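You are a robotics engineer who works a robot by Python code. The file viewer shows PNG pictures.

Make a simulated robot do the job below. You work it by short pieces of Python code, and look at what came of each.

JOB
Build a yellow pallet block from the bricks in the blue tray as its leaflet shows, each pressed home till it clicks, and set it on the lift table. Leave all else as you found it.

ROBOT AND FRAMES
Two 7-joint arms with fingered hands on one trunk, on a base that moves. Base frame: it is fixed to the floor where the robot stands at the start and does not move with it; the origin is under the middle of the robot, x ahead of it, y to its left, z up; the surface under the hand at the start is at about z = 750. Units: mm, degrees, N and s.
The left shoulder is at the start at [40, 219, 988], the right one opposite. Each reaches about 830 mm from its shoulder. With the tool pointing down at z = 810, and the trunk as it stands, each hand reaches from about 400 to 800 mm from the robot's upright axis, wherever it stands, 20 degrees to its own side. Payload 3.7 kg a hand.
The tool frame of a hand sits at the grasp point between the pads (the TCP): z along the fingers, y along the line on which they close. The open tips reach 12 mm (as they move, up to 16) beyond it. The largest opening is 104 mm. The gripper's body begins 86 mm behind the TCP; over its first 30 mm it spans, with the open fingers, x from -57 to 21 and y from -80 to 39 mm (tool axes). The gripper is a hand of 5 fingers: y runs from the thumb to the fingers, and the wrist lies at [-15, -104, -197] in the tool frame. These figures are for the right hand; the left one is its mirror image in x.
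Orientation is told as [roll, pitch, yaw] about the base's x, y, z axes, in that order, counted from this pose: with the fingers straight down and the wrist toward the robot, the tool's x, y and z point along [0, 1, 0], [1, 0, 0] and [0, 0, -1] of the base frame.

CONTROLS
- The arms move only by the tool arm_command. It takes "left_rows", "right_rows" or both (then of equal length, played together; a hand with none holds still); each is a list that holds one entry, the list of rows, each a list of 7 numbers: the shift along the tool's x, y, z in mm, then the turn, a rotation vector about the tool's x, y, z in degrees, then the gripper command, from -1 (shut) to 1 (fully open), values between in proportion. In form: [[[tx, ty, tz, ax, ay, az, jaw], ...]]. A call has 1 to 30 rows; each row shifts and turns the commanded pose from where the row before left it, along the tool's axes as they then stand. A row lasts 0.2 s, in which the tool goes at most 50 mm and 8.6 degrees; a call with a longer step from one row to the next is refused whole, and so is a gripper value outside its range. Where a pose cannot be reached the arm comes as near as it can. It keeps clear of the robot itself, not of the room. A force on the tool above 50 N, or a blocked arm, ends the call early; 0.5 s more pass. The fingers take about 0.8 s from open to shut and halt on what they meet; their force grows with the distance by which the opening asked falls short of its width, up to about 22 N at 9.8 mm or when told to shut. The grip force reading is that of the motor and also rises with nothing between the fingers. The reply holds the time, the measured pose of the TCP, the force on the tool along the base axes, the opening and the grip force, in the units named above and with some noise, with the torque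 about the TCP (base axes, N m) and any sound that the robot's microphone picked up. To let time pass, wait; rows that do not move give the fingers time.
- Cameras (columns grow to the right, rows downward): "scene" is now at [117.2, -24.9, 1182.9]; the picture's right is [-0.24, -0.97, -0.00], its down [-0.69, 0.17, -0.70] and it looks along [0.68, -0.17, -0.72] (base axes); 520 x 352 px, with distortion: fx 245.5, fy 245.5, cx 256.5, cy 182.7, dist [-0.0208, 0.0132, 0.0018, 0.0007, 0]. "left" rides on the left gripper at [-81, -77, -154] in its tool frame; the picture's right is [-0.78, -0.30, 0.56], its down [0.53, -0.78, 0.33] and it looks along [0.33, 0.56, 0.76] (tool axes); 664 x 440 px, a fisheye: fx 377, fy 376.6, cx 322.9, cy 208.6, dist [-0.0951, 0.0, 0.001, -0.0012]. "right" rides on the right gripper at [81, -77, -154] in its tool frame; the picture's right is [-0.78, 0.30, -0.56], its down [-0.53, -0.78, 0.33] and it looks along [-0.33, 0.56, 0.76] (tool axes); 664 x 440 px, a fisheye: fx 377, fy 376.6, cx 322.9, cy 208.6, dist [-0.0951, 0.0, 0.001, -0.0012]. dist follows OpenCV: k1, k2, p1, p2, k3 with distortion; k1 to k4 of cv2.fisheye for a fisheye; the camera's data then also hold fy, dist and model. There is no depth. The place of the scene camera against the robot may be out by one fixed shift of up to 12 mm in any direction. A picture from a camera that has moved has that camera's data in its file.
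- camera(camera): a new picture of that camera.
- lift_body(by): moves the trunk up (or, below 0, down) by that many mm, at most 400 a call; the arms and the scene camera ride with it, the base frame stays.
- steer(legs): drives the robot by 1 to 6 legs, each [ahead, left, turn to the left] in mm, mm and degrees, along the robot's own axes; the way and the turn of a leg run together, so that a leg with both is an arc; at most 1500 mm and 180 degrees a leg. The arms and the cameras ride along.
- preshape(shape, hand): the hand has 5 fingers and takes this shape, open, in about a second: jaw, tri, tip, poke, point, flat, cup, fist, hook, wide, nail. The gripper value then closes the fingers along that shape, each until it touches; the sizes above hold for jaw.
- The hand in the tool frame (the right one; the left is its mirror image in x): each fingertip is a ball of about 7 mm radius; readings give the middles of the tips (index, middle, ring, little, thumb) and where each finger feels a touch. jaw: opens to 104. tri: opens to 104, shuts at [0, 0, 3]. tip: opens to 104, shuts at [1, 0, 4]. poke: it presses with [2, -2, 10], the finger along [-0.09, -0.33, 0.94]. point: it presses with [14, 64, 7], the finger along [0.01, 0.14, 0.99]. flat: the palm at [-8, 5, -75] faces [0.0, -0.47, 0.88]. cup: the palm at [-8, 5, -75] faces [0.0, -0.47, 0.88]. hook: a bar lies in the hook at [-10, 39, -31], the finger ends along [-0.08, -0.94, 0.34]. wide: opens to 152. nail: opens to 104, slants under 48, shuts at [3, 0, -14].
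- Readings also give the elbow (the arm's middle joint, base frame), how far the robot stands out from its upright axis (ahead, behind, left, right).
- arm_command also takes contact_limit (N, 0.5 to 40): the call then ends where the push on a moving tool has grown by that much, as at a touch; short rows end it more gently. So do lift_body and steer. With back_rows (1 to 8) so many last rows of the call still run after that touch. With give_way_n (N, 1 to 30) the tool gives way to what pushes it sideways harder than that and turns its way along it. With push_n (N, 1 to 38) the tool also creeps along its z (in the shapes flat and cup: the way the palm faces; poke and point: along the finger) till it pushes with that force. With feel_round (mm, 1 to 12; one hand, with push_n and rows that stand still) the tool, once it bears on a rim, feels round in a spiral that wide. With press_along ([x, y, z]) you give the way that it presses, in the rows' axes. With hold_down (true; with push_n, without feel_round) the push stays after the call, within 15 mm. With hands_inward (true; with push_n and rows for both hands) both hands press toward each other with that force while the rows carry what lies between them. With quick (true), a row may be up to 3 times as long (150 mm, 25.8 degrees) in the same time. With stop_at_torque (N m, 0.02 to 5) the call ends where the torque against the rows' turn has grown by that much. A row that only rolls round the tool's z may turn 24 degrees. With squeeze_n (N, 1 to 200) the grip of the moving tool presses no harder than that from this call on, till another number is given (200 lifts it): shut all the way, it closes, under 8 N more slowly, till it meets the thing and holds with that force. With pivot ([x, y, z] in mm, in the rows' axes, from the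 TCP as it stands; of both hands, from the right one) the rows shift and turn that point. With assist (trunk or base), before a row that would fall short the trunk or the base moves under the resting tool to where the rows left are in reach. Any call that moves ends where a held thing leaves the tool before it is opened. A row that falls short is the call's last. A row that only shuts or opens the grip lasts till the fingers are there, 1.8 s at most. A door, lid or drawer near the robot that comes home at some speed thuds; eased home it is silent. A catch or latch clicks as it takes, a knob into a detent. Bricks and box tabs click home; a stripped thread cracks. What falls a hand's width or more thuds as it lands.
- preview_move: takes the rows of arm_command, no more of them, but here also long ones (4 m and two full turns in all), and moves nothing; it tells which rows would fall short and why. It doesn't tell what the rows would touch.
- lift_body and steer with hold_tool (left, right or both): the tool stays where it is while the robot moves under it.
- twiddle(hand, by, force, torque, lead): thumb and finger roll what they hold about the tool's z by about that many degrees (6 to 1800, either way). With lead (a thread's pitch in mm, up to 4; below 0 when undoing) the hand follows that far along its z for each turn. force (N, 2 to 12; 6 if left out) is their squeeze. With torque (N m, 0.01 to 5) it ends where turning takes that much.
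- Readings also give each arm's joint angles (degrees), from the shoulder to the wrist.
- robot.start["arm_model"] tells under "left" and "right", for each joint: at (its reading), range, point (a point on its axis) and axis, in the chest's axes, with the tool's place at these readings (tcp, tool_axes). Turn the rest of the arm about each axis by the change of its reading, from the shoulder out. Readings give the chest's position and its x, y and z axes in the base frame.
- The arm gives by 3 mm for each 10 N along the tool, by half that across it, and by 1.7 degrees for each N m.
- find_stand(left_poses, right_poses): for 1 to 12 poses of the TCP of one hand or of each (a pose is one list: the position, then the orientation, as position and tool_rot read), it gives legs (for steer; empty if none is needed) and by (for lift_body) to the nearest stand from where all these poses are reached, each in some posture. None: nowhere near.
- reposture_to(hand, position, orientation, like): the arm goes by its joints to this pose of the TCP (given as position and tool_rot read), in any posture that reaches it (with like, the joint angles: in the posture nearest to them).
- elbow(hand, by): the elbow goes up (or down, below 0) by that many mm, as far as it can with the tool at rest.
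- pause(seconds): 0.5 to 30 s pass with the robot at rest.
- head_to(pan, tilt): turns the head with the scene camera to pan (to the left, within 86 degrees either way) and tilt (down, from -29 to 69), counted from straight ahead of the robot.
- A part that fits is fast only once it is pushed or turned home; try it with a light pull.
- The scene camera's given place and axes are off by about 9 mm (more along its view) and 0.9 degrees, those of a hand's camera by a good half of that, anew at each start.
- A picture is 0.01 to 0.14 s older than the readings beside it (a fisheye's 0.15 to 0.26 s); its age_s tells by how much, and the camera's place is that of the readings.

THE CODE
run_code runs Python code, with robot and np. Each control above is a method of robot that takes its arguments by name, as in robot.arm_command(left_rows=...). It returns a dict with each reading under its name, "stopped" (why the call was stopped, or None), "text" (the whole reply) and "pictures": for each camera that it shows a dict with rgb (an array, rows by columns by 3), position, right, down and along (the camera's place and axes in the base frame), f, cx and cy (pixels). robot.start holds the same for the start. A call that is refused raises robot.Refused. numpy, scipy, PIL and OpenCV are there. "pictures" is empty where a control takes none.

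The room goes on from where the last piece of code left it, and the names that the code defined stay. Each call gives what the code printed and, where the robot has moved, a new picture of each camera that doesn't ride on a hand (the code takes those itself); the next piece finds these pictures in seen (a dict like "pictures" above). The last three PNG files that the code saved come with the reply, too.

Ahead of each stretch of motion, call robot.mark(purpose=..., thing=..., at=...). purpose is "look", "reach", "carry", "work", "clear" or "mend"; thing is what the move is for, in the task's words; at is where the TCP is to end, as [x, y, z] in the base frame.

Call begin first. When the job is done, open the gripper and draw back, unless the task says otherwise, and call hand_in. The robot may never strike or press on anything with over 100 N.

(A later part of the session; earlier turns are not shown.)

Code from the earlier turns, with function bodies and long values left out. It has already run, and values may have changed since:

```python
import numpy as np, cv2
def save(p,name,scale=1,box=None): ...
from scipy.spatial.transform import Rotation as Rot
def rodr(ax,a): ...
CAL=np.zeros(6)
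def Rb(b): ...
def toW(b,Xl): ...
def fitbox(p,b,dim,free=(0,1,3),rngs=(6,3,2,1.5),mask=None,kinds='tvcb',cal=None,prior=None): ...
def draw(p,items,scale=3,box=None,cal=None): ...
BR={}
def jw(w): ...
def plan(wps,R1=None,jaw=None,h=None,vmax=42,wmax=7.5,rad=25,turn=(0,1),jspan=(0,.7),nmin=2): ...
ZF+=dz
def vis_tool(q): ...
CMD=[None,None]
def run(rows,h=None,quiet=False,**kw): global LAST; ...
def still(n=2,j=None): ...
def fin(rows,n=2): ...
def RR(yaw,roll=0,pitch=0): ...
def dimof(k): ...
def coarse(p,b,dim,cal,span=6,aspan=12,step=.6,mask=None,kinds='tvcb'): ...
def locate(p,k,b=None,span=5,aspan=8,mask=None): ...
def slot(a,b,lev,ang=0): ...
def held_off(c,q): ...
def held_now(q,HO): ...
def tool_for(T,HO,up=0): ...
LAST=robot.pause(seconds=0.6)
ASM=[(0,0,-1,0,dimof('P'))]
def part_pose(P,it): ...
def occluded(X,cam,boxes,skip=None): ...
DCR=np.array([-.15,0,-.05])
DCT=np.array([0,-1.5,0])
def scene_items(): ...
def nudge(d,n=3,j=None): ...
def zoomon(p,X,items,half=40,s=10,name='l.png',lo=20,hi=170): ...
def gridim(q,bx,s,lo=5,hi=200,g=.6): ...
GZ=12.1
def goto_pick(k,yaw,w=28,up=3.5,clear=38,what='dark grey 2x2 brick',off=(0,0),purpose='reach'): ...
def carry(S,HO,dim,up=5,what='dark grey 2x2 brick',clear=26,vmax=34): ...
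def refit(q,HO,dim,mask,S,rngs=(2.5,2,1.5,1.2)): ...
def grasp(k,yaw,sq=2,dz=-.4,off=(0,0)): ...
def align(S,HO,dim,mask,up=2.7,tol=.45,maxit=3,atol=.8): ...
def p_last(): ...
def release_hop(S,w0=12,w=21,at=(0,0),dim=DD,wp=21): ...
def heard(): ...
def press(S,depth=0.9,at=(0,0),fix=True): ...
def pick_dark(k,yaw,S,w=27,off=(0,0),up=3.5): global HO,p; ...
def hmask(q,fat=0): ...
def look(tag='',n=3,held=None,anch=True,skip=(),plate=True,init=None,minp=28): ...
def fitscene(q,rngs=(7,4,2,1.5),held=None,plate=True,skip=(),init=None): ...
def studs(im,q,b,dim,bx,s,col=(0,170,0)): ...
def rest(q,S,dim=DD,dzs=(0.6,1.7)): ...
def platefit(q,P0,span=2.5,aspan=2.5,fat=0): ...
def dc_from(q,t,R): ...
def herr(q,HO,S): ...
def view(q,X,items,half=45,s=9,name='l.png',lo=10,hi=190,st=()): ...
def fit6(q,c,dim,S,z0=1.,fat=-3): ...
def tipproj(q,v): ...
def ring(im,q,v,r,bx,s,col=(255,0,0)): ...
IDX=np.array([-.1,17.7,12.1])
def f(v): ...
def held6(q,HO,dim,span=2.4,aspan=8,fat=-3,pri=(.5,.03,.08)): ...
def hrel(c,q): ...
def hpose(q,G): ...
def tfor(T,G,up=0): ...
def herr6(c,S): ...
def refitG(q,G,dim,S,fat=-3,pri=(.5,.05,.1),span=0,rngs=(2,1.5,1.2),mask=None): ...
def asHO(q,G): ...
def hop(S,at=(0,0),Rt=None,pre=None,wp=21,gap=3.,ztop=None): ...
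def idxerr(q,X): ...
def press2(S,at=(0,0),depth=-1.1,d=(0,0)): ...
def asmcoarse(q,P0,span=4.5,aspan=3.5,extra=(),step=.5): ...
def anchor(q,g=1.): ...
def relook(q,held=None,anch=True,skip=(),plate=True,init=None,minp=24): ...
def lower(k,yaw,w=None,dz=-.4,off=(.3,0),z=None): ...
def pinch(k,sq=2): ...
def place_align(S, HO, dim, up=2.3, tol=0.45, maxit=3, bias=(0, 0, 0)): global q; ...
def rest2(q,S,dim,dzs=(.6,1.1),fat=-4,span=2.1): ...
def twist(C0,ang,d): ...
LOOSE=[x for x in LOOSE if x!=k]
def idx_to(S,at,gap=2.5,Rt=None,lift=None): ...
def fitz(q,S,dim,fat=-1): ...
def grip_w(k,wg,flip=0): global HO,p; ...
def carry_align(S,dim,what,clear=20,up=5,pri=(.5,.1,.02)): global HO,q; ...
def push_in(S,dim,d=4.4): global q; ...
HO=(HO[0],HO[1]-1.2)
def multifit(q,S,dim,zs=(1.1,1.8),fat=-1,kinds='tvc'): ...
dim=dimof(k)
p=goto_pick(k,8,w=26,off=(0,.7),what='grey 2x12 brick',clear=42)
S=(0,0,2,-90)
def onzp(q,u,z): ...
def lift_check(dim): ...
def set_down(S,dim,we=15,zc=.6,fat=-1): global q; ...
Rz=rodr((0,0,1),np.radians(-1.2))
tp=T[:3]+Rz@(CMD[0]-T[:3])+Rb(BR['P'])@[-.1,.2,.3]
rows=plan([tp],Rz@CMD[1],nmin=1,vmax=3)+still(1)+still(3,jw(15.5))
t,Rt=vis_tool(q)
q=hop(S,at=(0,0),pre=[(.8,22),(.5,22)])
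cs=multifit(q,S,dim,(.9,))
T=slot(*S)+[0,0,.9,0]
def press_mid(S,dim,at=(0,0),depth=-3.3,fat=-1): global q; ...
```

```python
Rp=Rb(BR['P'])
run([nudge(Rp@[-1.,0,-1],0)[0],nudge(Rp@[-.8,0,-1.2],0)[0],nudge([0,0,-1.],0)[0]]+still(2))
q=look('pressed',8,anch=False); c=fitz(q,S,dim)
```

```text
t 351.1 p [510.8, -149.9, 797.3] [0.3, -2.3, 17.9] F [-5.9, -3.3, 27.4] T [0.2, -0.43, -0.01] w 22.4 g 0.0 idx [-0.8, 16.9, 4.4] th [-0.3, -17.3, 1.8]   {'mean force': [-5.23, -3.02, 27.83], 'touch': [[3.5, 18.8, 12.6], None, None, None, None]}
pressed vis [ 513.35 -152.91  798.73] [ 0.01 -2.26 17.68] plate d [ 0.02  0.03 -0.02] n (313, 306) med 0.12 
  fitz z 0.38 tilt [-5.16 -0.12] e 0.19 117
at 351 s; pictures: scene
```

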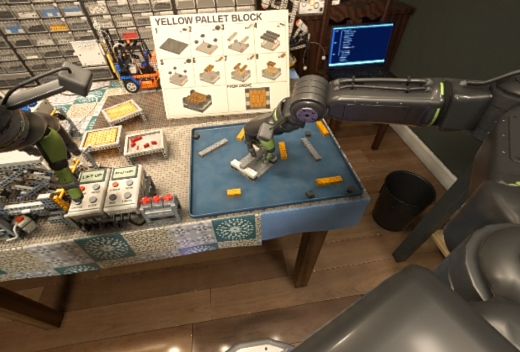

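```python
IDX=np.array([2.6,18.6,12.1])
q=idx_to(S,(0,-3.),gap=1.5,lift=2)
c=fitz(q,S,dim); print(idxerr(q,toW(slot(*S),np.array([0,0,9.6]))).round(2))
ok=press_mid(S,dim,at=(0,-3.),depth=-3.5)
```

```text
over vis [ 510.6  -157.12  803.51] [ 0.12 -0.13 17.64] plate d [ 3.99 -1.8  -1.34] n (331, 204) med 0.13   vis-cmd [-0.18 -0.1  -0.44] [ 0.04  0.01 -0.  ]
  fitz z -1.02 tilt [-2.07 -0.27] e 0.39 51
[-6.48  2.77  3.86]
t 354.3 p [512.2, -153.9, 783.7] [0.2, -0.2, 18.0] F [-0.2, 0.2, 1.3] T [0.04, -0.05, 0.02] w 19.9 g 0.0 idx [0.3, 18.0, 5.5] th [0.2, -18.8, 2.2]   {'mean force': [-1.21, -0.17, 1.53], 'touch': [[1.0, 29.9, -2.9], None, None, None, None]}
click False
pressed vis [ 514.33 -159.14  784.93] [ 0.06 -0.21 17.63] plate d [1.33 0.39 0.07] n (298, 188) med 0.14 
  fitz z -0.36 tilt [-1.4   0.22] e 0.19 34
at 354 s; pictures: scene, l.png
```

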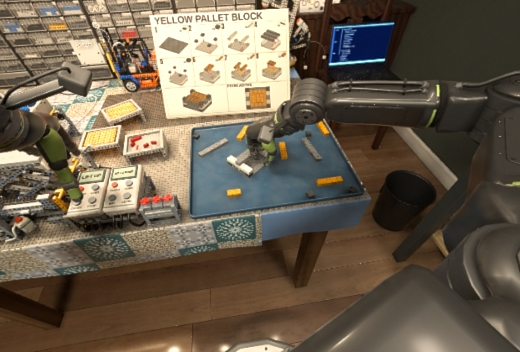

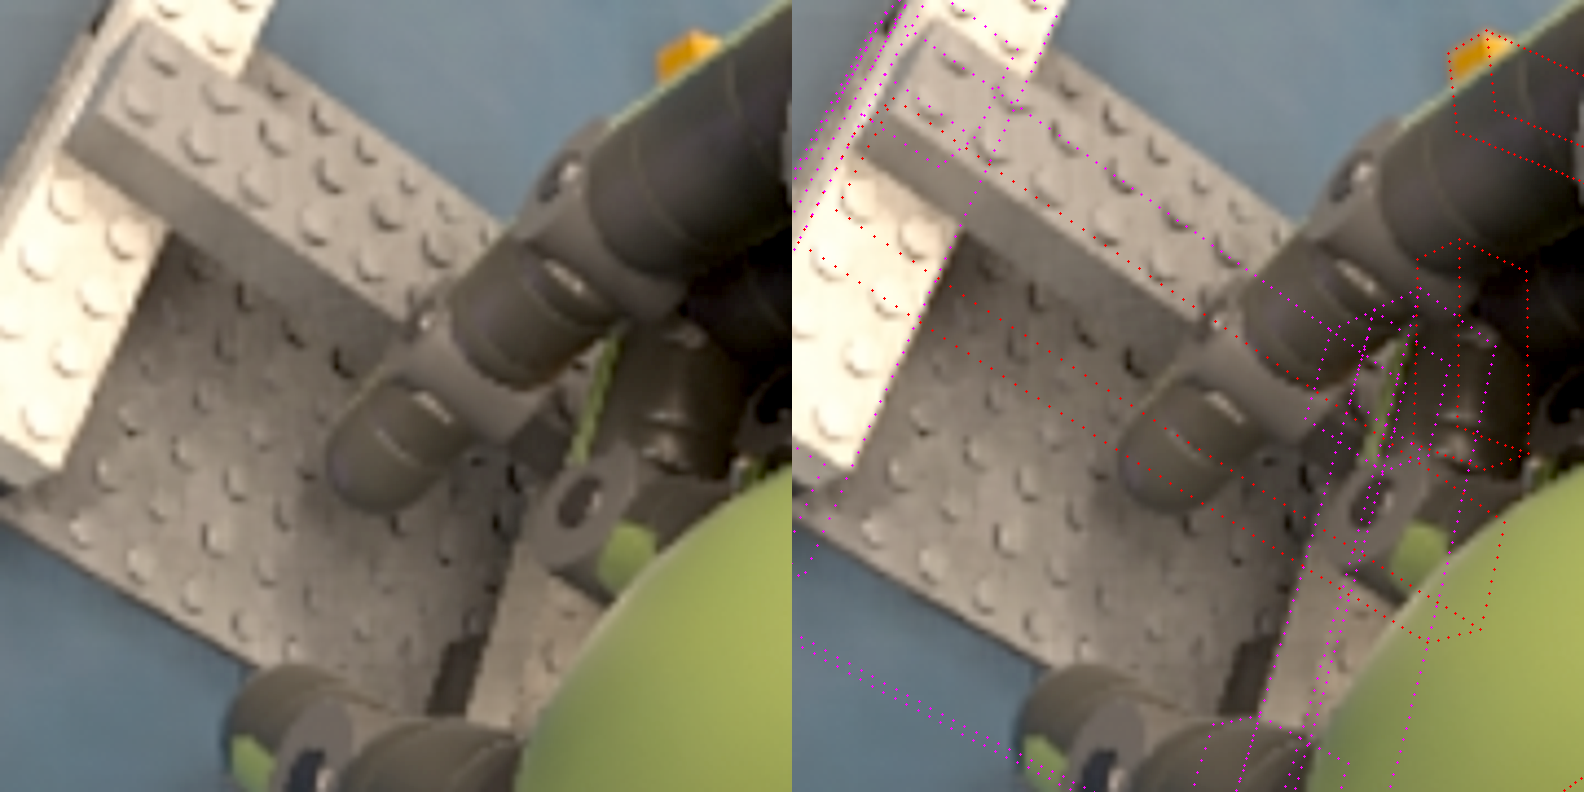

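```python
def widefit(q,span=14,aspan=6,extra=(),held=None,skip=()):
    Pc,sc=asmcoarse(q,BR['P'],span=span,aspan=aspan,extra=extra,step=.9); P0=BR['P'].copy(); BR['P']=Pc
    P=fitscene(q,rngs=(2.5,1.5,1.3),held=held,skip=skip,plate=True,init=q['dc']); BR['P']=P
    print('wide',P.round(2),'d',(P-P0)[[0,1,3]].round(1),'score %.1f'%sc,q['nobs'],'med %.2f'%q['med']); return P
ASM.append((0,0,2,-90,dim))
widefit(q,22,8)
save(draw(q,scene_items(),2,None,CAL+q['dc']),'r.png')
```

```text
wide [ 547.71 -145.68  755.6    16.93] d [11.8  3.7 -0.2] score 7.0 (299, 314) med 0.13
at 354 s; pictures: r.png
```

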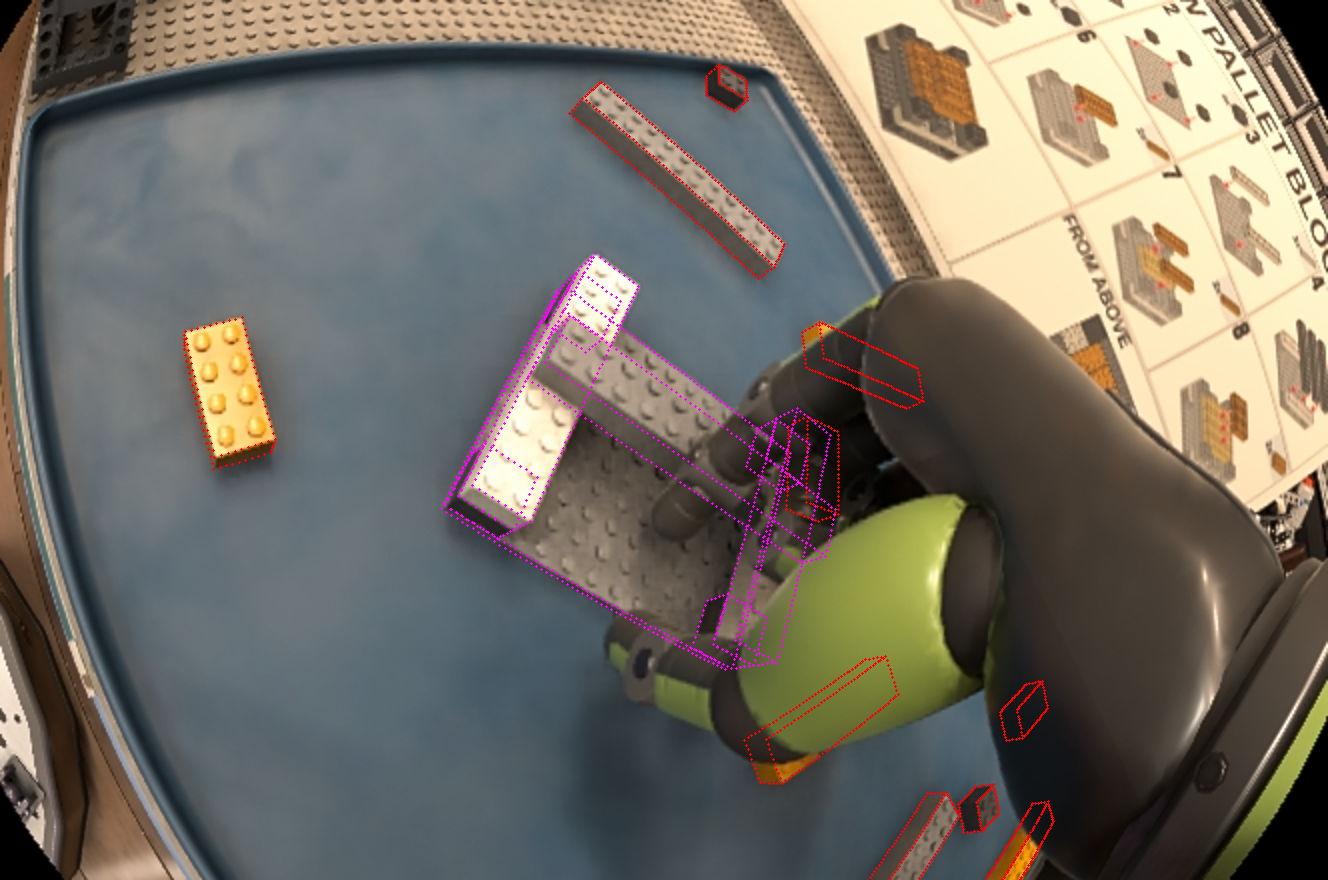

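```python
ASM.pop()
SPAN=[4.5]
_relook=relook
def relook(q,held=None,anch=True,skip=(),plate=True,init=None,minp=24):
    if SPAN[0]>5 and plate:
        P0=BR['P'].copy(); best=None
        for i_,rg in [(np.r_[DCR,DCT],(7,4,2,1.5)),(dc_from(q,CMD[0],CMD[1]),(5,3,2,1.5))]:
            fitscene(q,rngs=rg,held=held,skip=skip,plate=True,init=i_); sc=q['nobs'][0]/(q['med']+.15)
            if best is None or sc>best[0]: best=(sc,q['dc'].copy())
        q['dc']=best[1]
        ex=[] if held is None else [(held_now(q,held[0])-[0,0,1,0],tuple(np.array(held[1])+[3,3,2]))]
        Pc,sc=asmcoarse(q,P0,span=SPAN[0],aspan=6,extra=ex,step=.9)
        print('[wide d',(Pc-P0)[[0,1,3]].round(1),'score %.1f]'%sc,end=' ')
        if sc>3: BR['P']=Pc; SPAN[0]=4.5
    return _relook(q,held,anch,skip,plate,init,minp)
robot.mark(purpose='mend',thing='grey 2x12 brick',at=[528,-154,785])
SPAN[0]=10
q=idx_to(S,(0,-2.),gap=1.5,lift=3)
c=fitz(q,S,dim); print(idxerr(q,toW(slot(*S),np.array([0,0,9.6]))).round(2))
T=slot(*S); view(q,T,[(T,dim)]+scene_items(),90,4.4,hi=255)
```

```text
[wide d [ 0.9 -0.   0.3] score 8.0] over vis [ 528.69 -154.62  805.08] [ 0.09 -0.14 17.65] plate d [ 0.54  0.06 -0.16] n (352, 296) med 0.13   vis-cmd [-0.15 -0.22  1.13] [-0.02 -0.02  0.01]
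  fitz z 0.43 tilt [-5.04 -0.12] e 0.23 123
[-3.61  0.25  5.43]
at 356 s; pictures: scene, l.png
```

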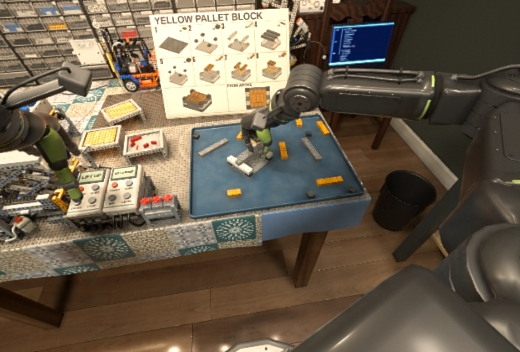

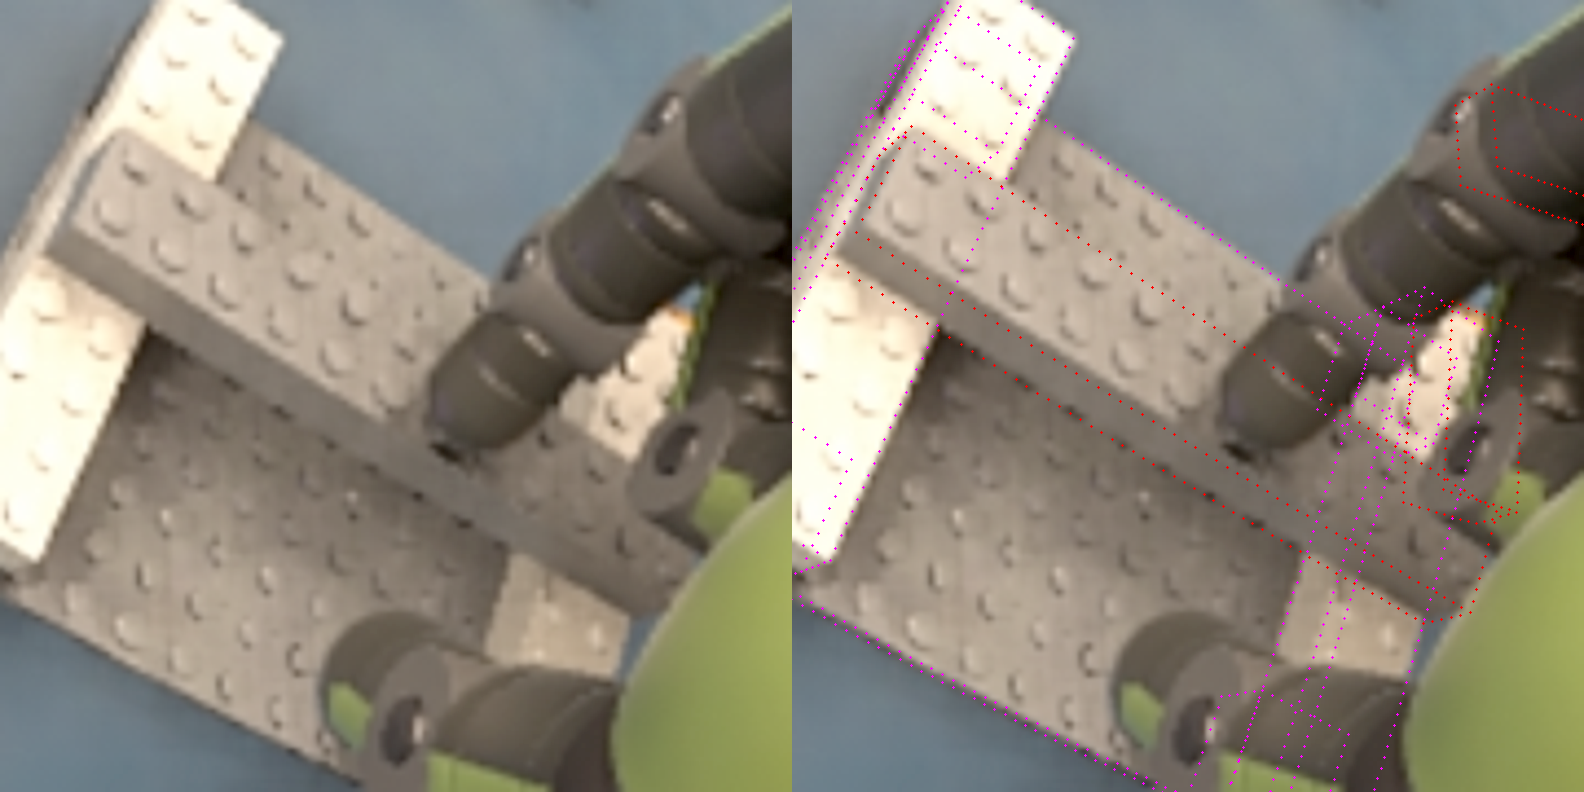

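```python
ok=press_mid(S,dim,at=(0,-1.8),depth=-3.5)
```

```text
t 358.3 p [531.1, -148.7, 798.4] [0.2, -1.9, 17.9] F [-0.5, -1.7, 22.3] T [0.15, -0.32, -0.02] w 21.8 g 0.0 idx [-0.2, 14.3, 4.1] th [-0.2, -19.6, 1.6]   {'mean force': [0.14, -1.84, 21.81], 'touch': [[3.2, 16.9, 11.9], None, None, None, None]}
click False
pressed vis [ 533.79 -153.03  798.96] [ 0.04 -1.94 17.54] plate d [-0.    0.06  0.03] n (323, 319) med 0.12 
  fitz z 0.33 tilt [-4.9  -0.02] e 0.21 120
at 358 s; pictures: scene, l.png
```

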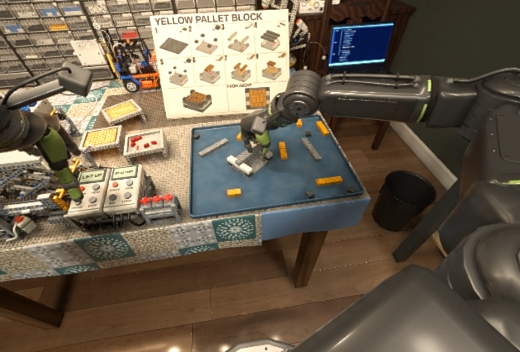

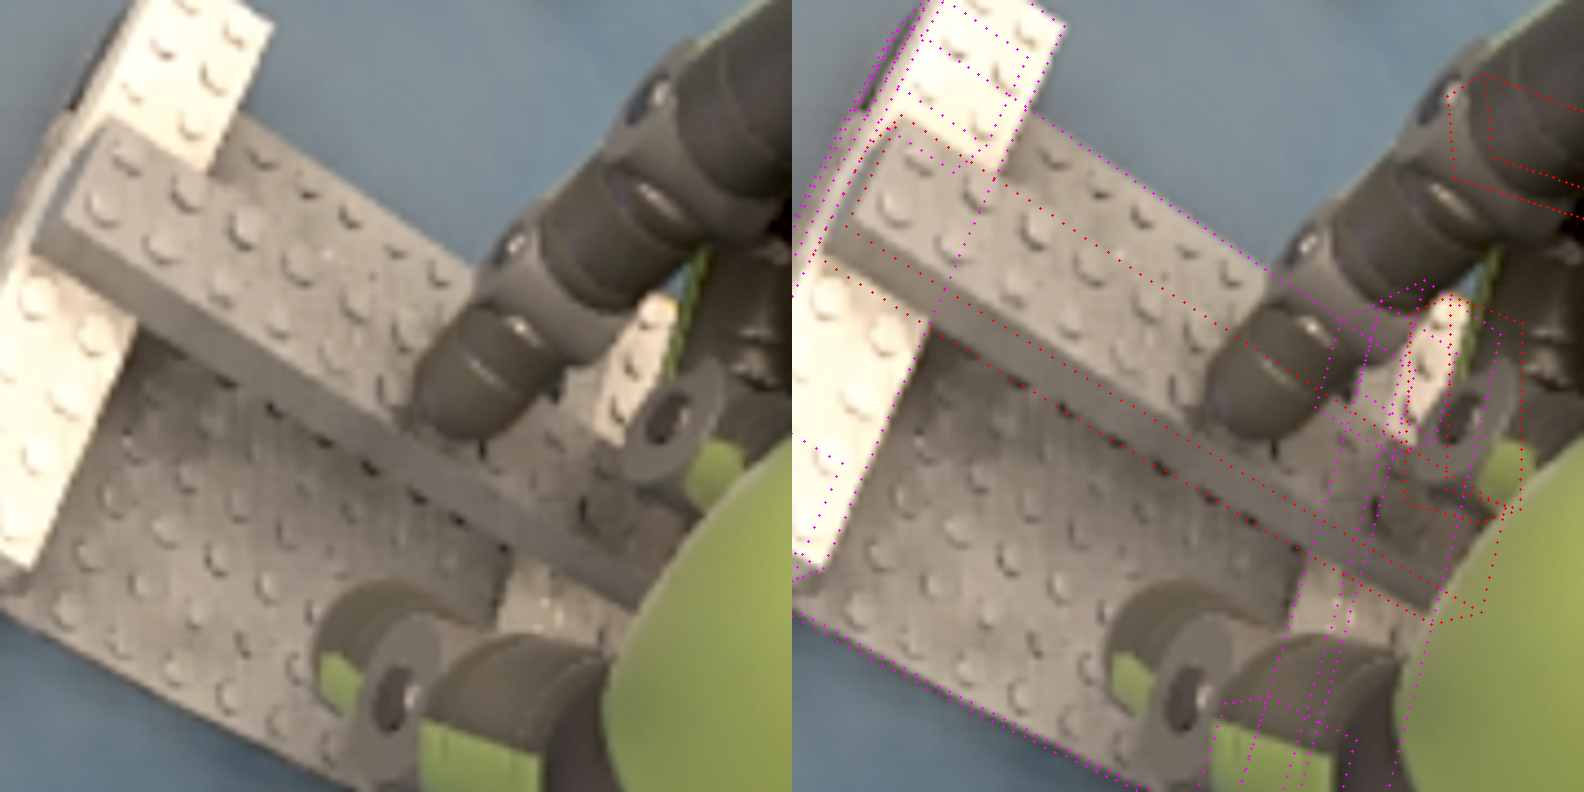

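```python
Rp=Rb(BR['P'])
run([nudge(Rp@[-1.3,0,-1],0)[0],nudge(Rp@[-1.2,0,-1.3],0)[0],nudge(Rp@[-.5,0,-1.2],0)[0]]+still(2))
q=look('pressed',8,anch=False); c=fitz(q,S,dim)
T=slot(*S); view(q,toW(T,np.array([-25,0,0])),[(T,dim)]+scene_items(),52,7.5,hi=255)
```

```text
t 359.5 p [529.5, -150.1, 796.6] [0.0, -2.3, 17.9] F [-1.8, -2.9, 27.1] T [0.18, -0.43, -0.01] w 22.2 g 0.0 idx [0.0, 17.4, 3.5] th [0.0, -17.7, 1.5]  ['heard: click'] {'mean force': [-2.01, -2.75, 26.57], 'touch': [[2.8, 17.9, 12.2], None, None, None, None]}
pressed vis [ 531.13 -153.51  798.22] [-0.07 -2.39 17.56] plate d [-0.02  0.04 -0.03] n (321, 308) med 0.12 
  fitz z -0.20 tilt [ 0.03 -0.04] e 0.25 114
at 360 s; pictures: scene, l.png
```

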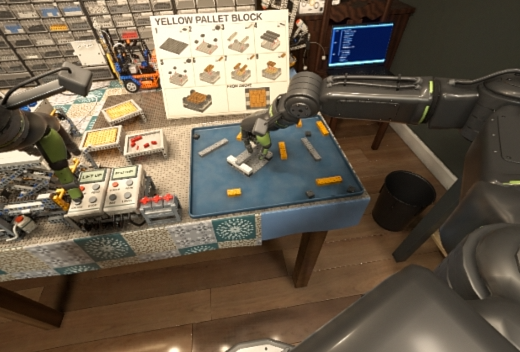

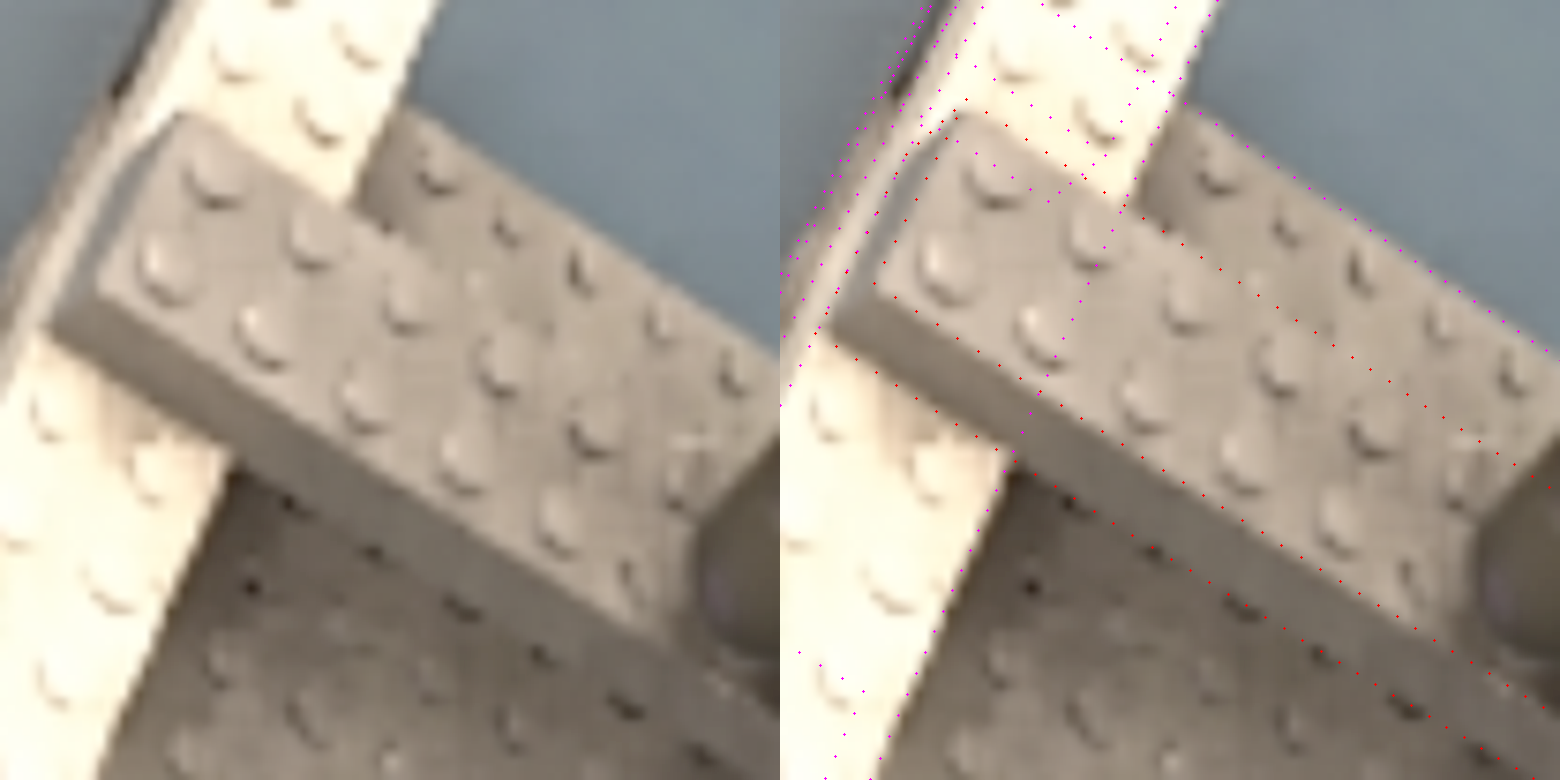

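```python
ASM.append((0,0,2,-90,dim))
def unload(F=None):
    F=LAST['right_mean force'][2] if F is None else F
    y=CMD[1][:,1]*[1,1,0]; h=F/2.0
    return [nudge(np.array([0,0,h*f])+y*.125*F*f,0)[0] for f in (.4,.35,.25)]
def advance(rows):
    for r in rows:
        CMD[0]=CMD[0]+CMD[1]@np.array(r[:3],float); CMD[1]=CMD[1]@Rot.from_rotvec(np.radians(r[3:6])).as_matrix()
def goto_pick(k,yaw,w=26,up=3.5,clear=50,what='',off=(0,.7),pre=None,purpose='reach',R=None):
    b=BR[k]; R=RR(yaw) if R is None else R; tp=np.array([b[0],b[1],ZF+GZ])-R@np.array([.3+off[0],-.7+off[1],0])
    robot.mark(purpose=purpose,thing=what,at=[round(x) for x in tp])
    sv=[CMD[0].copy(),CMD[1].copy()]; pre=pre or []; advance(pre)
    c0=CMD[0].copy(); zt=max(ZF+GZ+clear,c0[2]+16)
    rows=fin(pre+plan([[c0[0],c0[1],zt+4],[tp[0],tp[1],max(ZF+GZ+clear,zt-15)],tp+[0,0,up]],R,jw(w),rad=12,turn=(.15,.8),jspan=(.2,.6),vmax=36),4)
    CMD[0],CMD[1]=sv
    t=robot.preview_move(right_rows=[rows])['text']
    if not t.startswith('every row is in reach'): print(t); raise RuntimeError('reach')
    run(rows,quiet=True); print(LAST['stopped'] or '',LAST['right_mean force'])
    q=look('at '+k,6,skip=(k,),plate=False)
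    BR[k]=locate(q,k,span=3,aspan=6,mask=hmask(q,-3)); SPAN[0]=12; return q
def grip_w(k,wg,flip=0):
    global p,HO
    dim=dimof(k); run(still(4,jw(wg)),squeeze_n=200)
    if k in LOOSE: LOOSE.remove(k)
    p=look('g',8,anch=False,plate=False); b=BR[k].copy(); b[3]+=flip
    c_,s=coarse(p,b,dim,CAL+p['dc'],2.7,3,.3,hmask(p,-2))
    c,e,n=fitbox(p,c_,dim,cal=CAL+p['dc'],rngs=(2,1.5,1.2),mask=hmask(p,-2)); HO=held_off(c,p); print('grip',HO[0].round(2),round(HO[1],1),round(e,2),n)
    view(p,c,[(c,dim)],90,4.4,hi=255,name='r.png'); return c
k='G3'; dim=dimof(k)
p=goto_pick(k,76.7,what='grey 2x12 brick',pre=unload())
lower(k,BR[k][3]+89.3,dz=-1.5,off=(.3,0))
print(LAST['right_mean force'])
c=grip_w(k,10.5)
```

```text
[0.44, 0.17, -0.14]
at G3 vis [ 497.83 -313.51  770.46] [-0.44 -0.06 76.59] plate d [ 0. -0.  0.] n (351, 263) med 0.27 (plate kept)  vis-cmd [ 0.22  1.5  -0.74] [-0.04 -0.44 -0.11]
G3 at [ 497.3  -314.91  755.6   -12.55] moved [-0.01  0.03  0.04] score 7.7 err 0.10 n 103
[-0.09, -0.1, 2.16]
t 367.3 p [497.1, -312.9, 765.6] [0.4, -0.3, 76.9] F [-1.3, -0.3, 3.0] T [0.05, 0.04, 0.04] w 13.8 g 7.2 idx [1.2, 11.0, 3.7] th [0.2, -15.2, 1.7]   {'mean force': [-0.09, 0.85, 3.02], 'touch': [[2.2, 9.3, 5.7], None, None, None, [1.6, -10.5, 4.4]]}
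g vis [ 497.25 -314.59  766.94] [ 0.16 -0.3  76.62] plate d [ 0. -0.  0.] n (372, 272) med 0.27 (plate kept)
grip [ 0.63 -1.26 11.34] -87.7 0.09 86
at 367 s; pictures: scene, r.png
```

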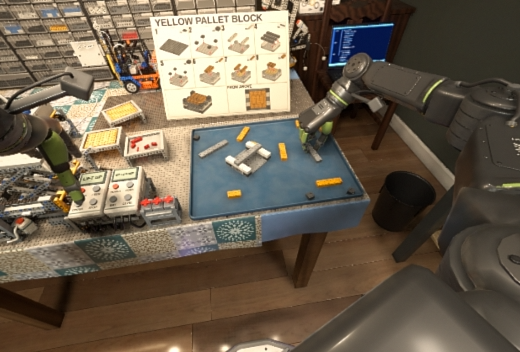

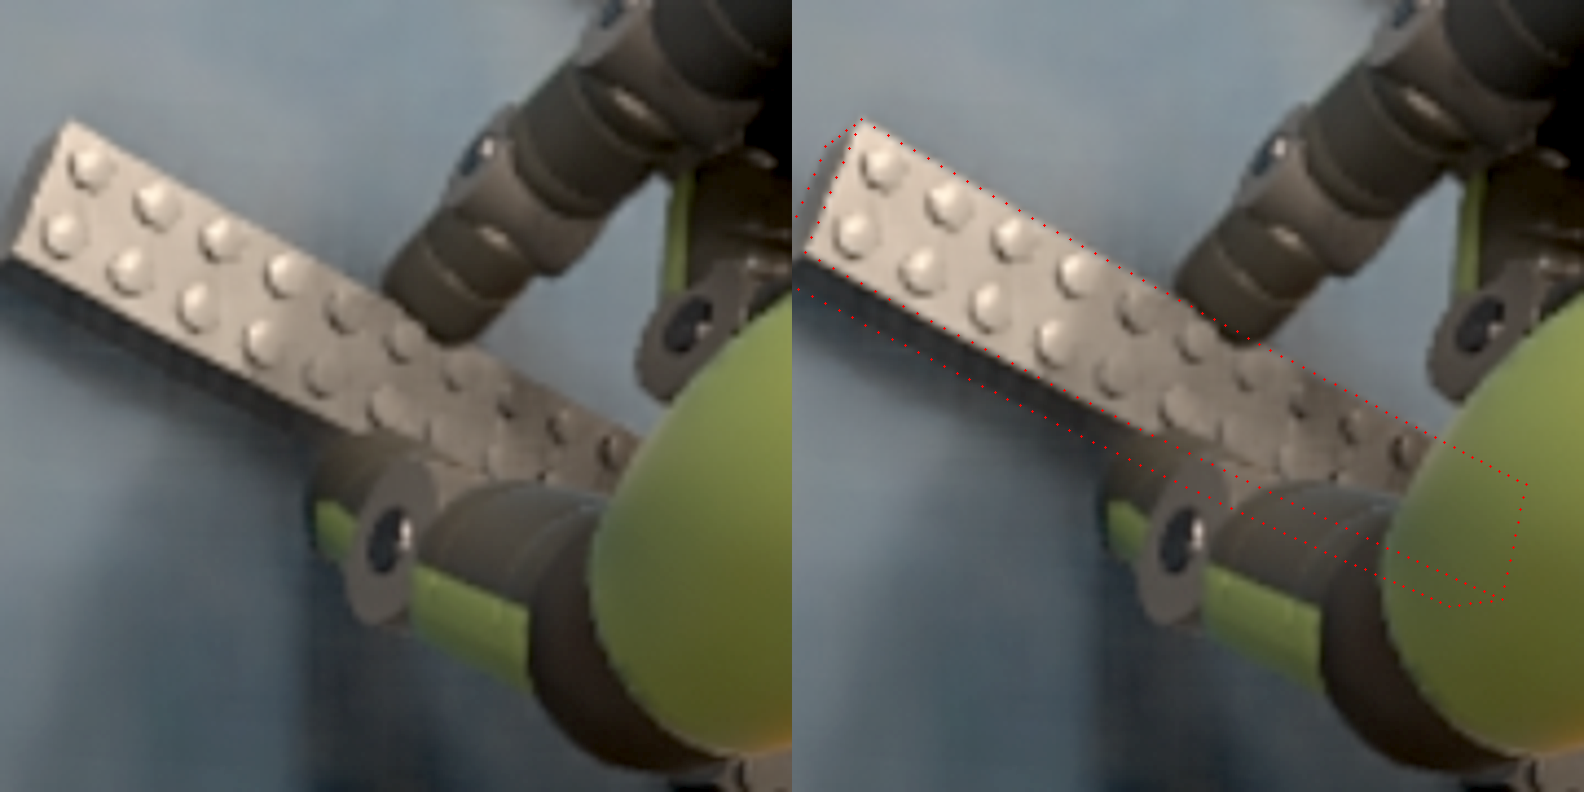

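```python
SPAN[0]=12; p=relook(p,held=(HO,dim),anch=False)
S=(-32,0,2,-90)
if lift_check(dim):
    c=carry_align(S,dim,'grey 2x12 brick',clear=22,up=6)
```

```text
[wide d [6.8 1.7 1. ] score 6.8] g vis [ 497.32 -314.76  767.07] [ 0.19 -0.14 76.59] plate d [ 0.05 -0.79  0.21] n (359, 426) med 0.19 
lift g 9.9 w 13.8 [[1.2, 7.2, 4.9], None, None, None, [0.7, -9.1, 2.0]] None
t 373.0 p [526.3, -152.8, 795.2] [0.2, 0.1, 16.2] F [0.1, -0.4, -0.6] T [0.0, 0.04, 0.03] w 11.9 g 3.8 idx [1.3, 13.5, 3.9] th [-0.5, -15.3, 2.8]   {'mean force': [0.06, -0.01, -0.07], 'touch': [[1.4, 6.9, 4.0], None, None, None, [0.6, -8.2, 3.3]]}
hover vis [ 527.93 -156.1   795.97] [ 0.07  0.09 16.  ] plate d [ 0.68 -0.11  0.02] n (309, 353) med 0.12   vis-cmd [ 0.98 -1.19  0.63] [0.04 0.11 0.05]
held [ 0.81 -1.19 11.8 ] -89.5 tilt [-1.  -0.8] e 0.15 n 88
[ 0.   -0.91  6.17 -1.78 -0.96 -0.84]
al vis [ 527.57 -155.49  792.16] [ 0.17  0.17 17.61] plate d [0.01 0.06 0.08] n (298, 330) med 0.13   vis-cmd [-0.06 -0.3  -0.35] [ 0.11  0.22 -0.17]
   err [-0.22 -0.24  2.36 -0.25] [-0.19, -0.12, -0.07] 
held [ 0.36 -1.22 12.41] -90.7 tilt [-2.4 -1.2] e 0.10 n 87
[-0.25 -0.69  1.75 -1.46 -2.4  -1.16]
at 375 s; pictures: scene, l.png
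```

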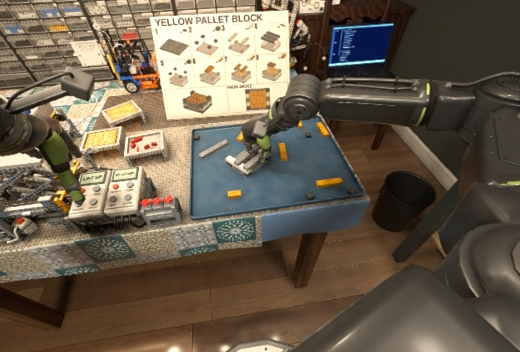

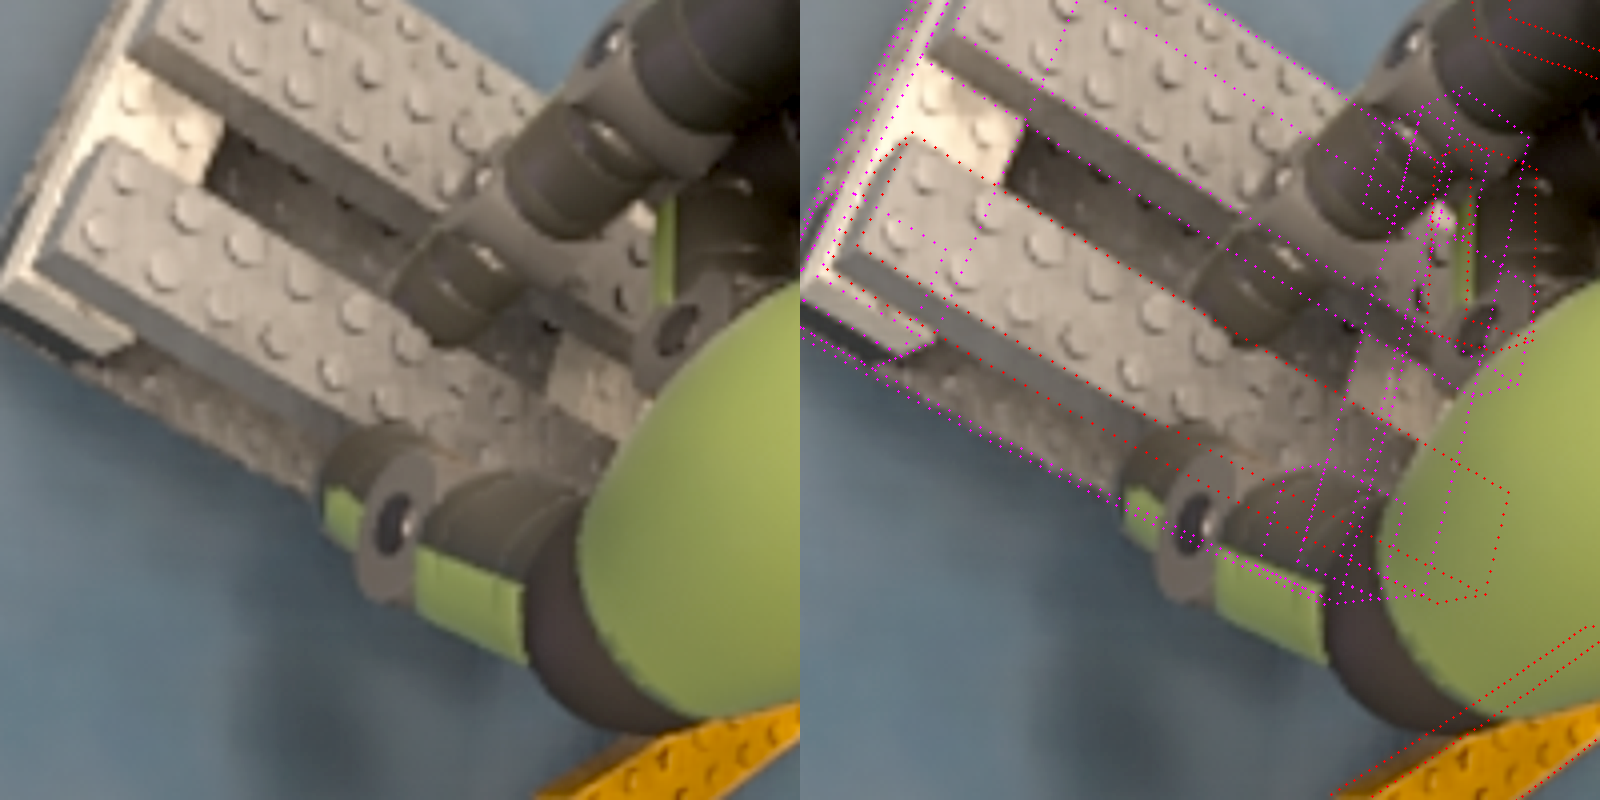

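```python
T=slot(*S); Rz=rodr((0,0,1),np.radians(1.1)); tp=T[:3]+Rz@(CMD[0]-T[:3])+Rb(BR['P'])@[-.4,.4,-.5]
rows=plan([tp],Rz@CMD[1],nmin=1,vmax=3)+still(3,jw(14.5))
run(rows+still(1,jw(14.5)))
q=look('ease',12,(HO,dim),anch=False)
def fitsides(q,S,dim,z=1.1,fat=-1):
    # lateral place and yaw from the long edges; lengthwise place from the bottom and upright edges
    T=slot(*S); mk=hmask(q,fat); best=None
    for da in (-1,0,1):
        for db in (-.8,0,.8):
            b0=T+np.r_[Rb(BR['P'])@[da,db,z],0]
            c,e,n=fitbox(q,b0,dim,cal=CAL+q['dc'],rngs=(1.8,1.2,1.0),mask=mk,kinds='tvcb'); sc=n/(e+.12)
            if best is None or sc>best[0]: best=(sc,c,e,n)
    er=herr6(best[1],S); L=dim[0]/2-8
    print('  fit',er.round(2),'e %.2f n %d'%best[2:],'ends %.2f'%(np.radians(er[3])*L)); return best[1]
c=fitsides(q,S,dim,1.4)
T=slot(*S)+[0,0,1.1,0]
view(q,toW(T,np.array([-20,0,0])),[(T,dim)]+scene_items(),60,6.5,hi=255,st=[(T,dim)])
```

```text
t 375.8 p [524.7, -152.5, 791.0] [0.4, 0.2, 18.9] F [1.3, 0.1, 1.1] T [-0.02, 0.0, 0.02] w 14.8 g 0.0 idx [0.8, 13.5, 4.4] th [1.1, -16.8, 2.9]   {'mean force': [0.18, -0.04, 0.1]}
ease vis [ 526.76 -155.4   791.83] [ 0.26  0.22 18.61] plate d [ 0.04 -0.02 -0.04] n (288, 327) med 0.11 
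  fit [-0.55 -0.14  1.4   0.96] e 0.16 n 91 ends 0.67
at 376 s; pictures: scene, l.png
```

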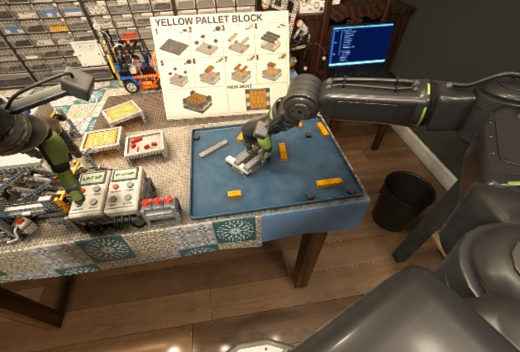

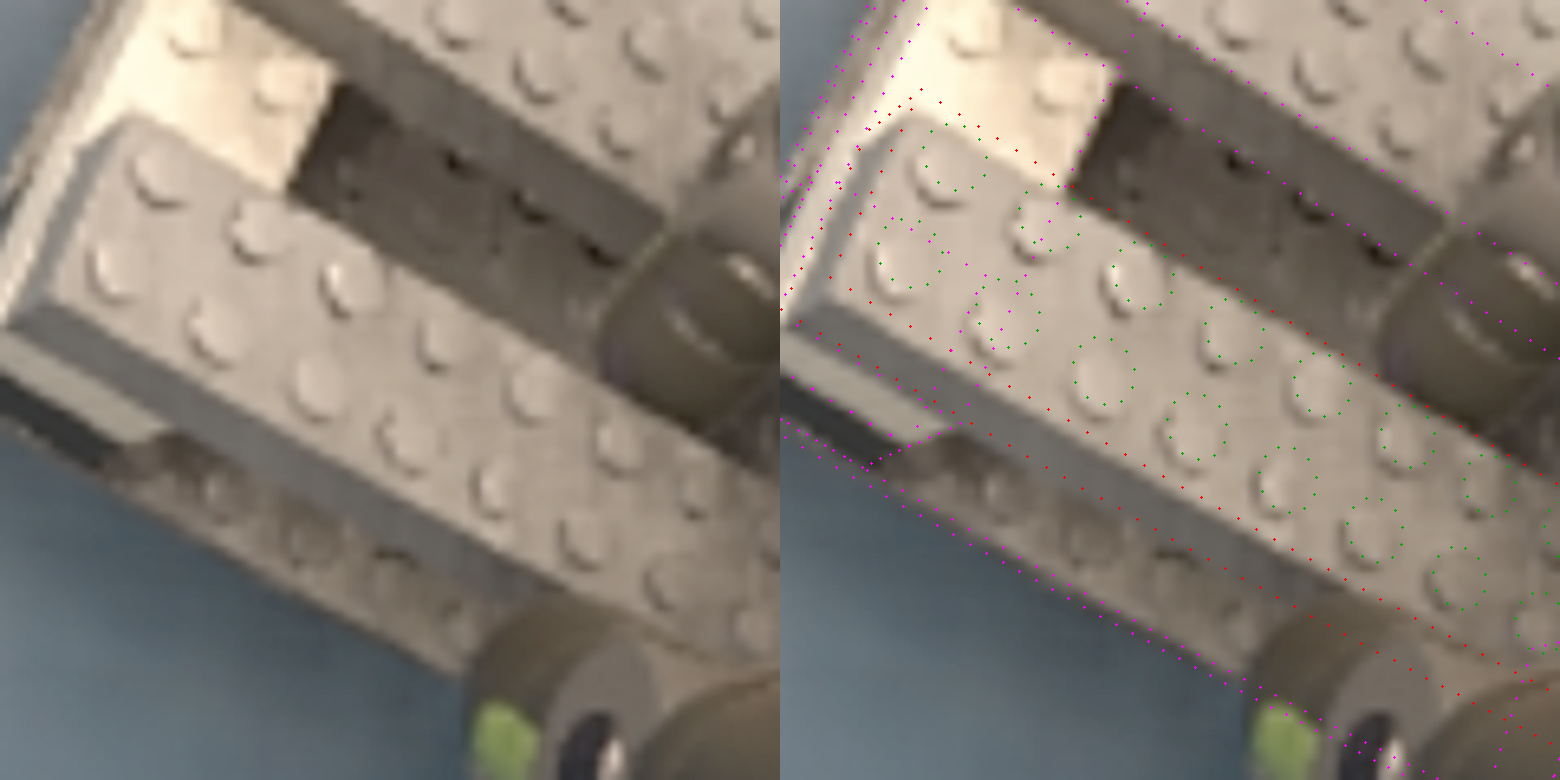

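```python
twist(slot(*S)[:3],-.7,[.75,0,-.6])
q=look('fix',12,(HO,dim),anch=False); t,Rt=vis_tool(q); print('hand in slot',(Rb(BR['P']).T@(t-slot(*S)[:3])).round(2))
c=fitsides(q,S,dim,1.1)
T=slot(*S)+[0,0,1.1,0]
view(q,toW(T,np.array([-20,0,0])),[(T,dim)]+scene_items(),60,6.5,hi=255,st=[(T,dim)])
```

```text
t 376.9 p [527.2, -152.2, 790.6] [0.2, -0.1, 18.5] F [-1.1, 0.2, -0.1] T [0.01, 0.03, -0.01] w 14.8 g 0.1 idx [0.8, 13.5, 4.4] th [1.1, -16.8, 2.9]   {'mean force': [0.07, 0.12, 0.1]}
fix vis [ 528.1  -155.34  791.43] [-0.03 -0.05 18.11] plate d [-0.01  0.02 -0.01] n (288, 329) med 0.12 
hand in slot [ 1.52 -1.14 13.43]
  fit [ 0.55 -0.35  1.1  -0.12] e 0.19 n 85 ends -0.08
at 377 s; pictures: scene, l.png
```

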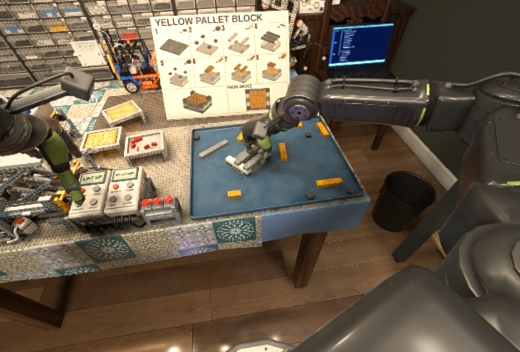

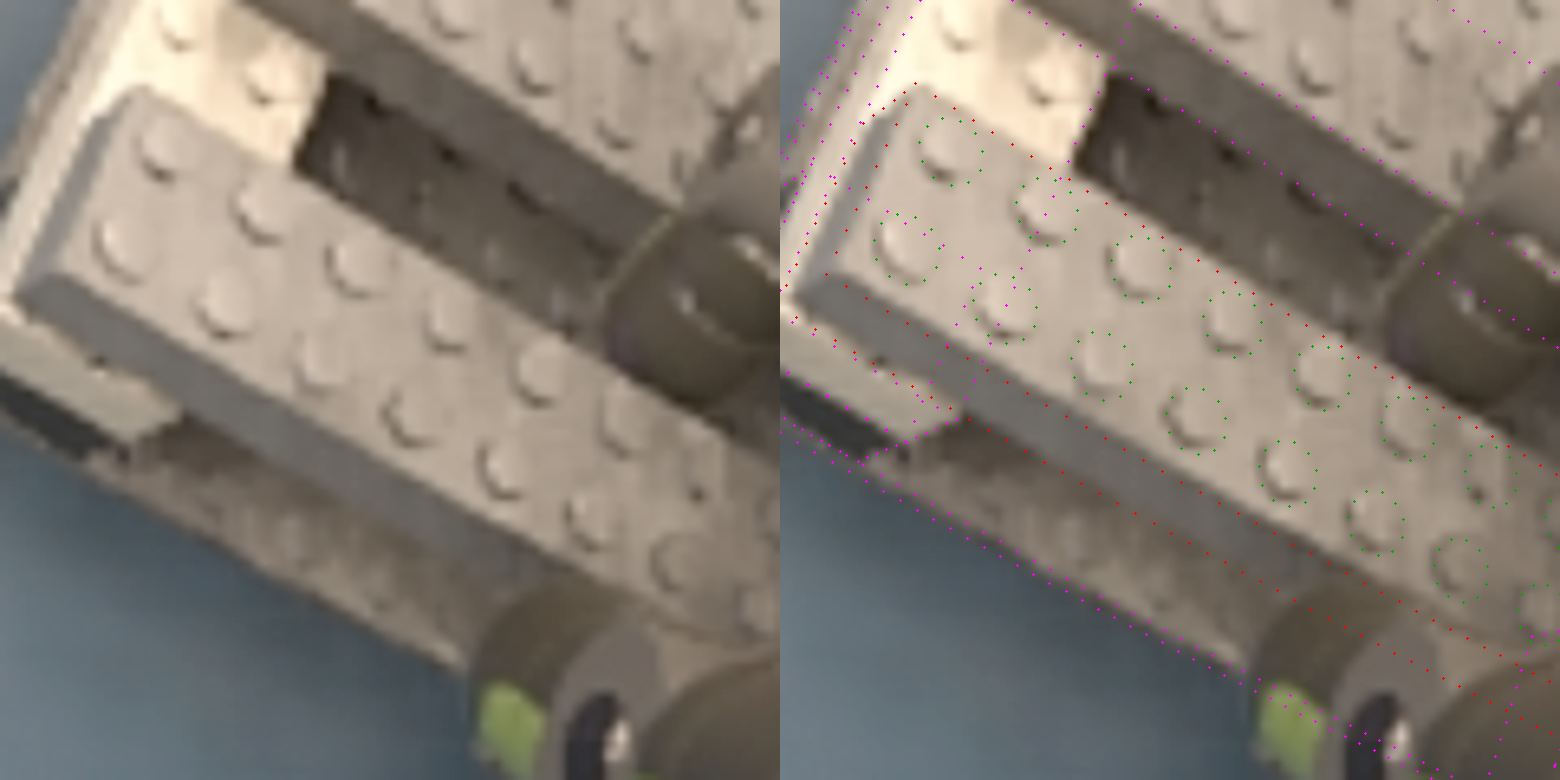

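```python
robot.mark(purpose='work',thing='grey 2x12 brick',at=[508,-163,785])
Rp=Rb(BR['P'])
run([nudge(Rp@[-1.2,0,.5],0,jw(18))[0]]+still(1,jw(18)),quiet=True)
q=hop(S,at=(0,0),Rt=RR(BR['P'][3]))
c=fitsides(q,S,dim,1.1)
T=slot(*S)+[0,0,1.1,0]
view(q,toW(T,np.array([-10,0,0])),[(T,dim)]+scene_items(),75,5.2,hi=255,st=[(T,dim)])
```

```text
t 379.5 p [509.0, -158.7, 801.8] [0.3, -0.2, 18.8] F [-0.1, -0.3, 0.0] T [0.0, 0.04, 0.02] w 21.8 g 0.0 idx [0.0, 17.5, 4.2] th [0.2, -17.9, 3.4]   {'mean force': [-0.23, 0.04, -0.19]}
hop vis [ 509.11 -162.7   803.43] [ 0.03 -0.04 18.58] plate d [ 0.16 -0.02 -0.01] n (287, 372) med 0.12   vis-cmd [-0.35  0.36 -0.97] [ 0.04 -0.03  0.25]
  fit [ 0.23 -0.19  1.1  -0.2 ] e 0.16 n 117 ends -0.14
at 380 s; pictures: scene, l.png
```

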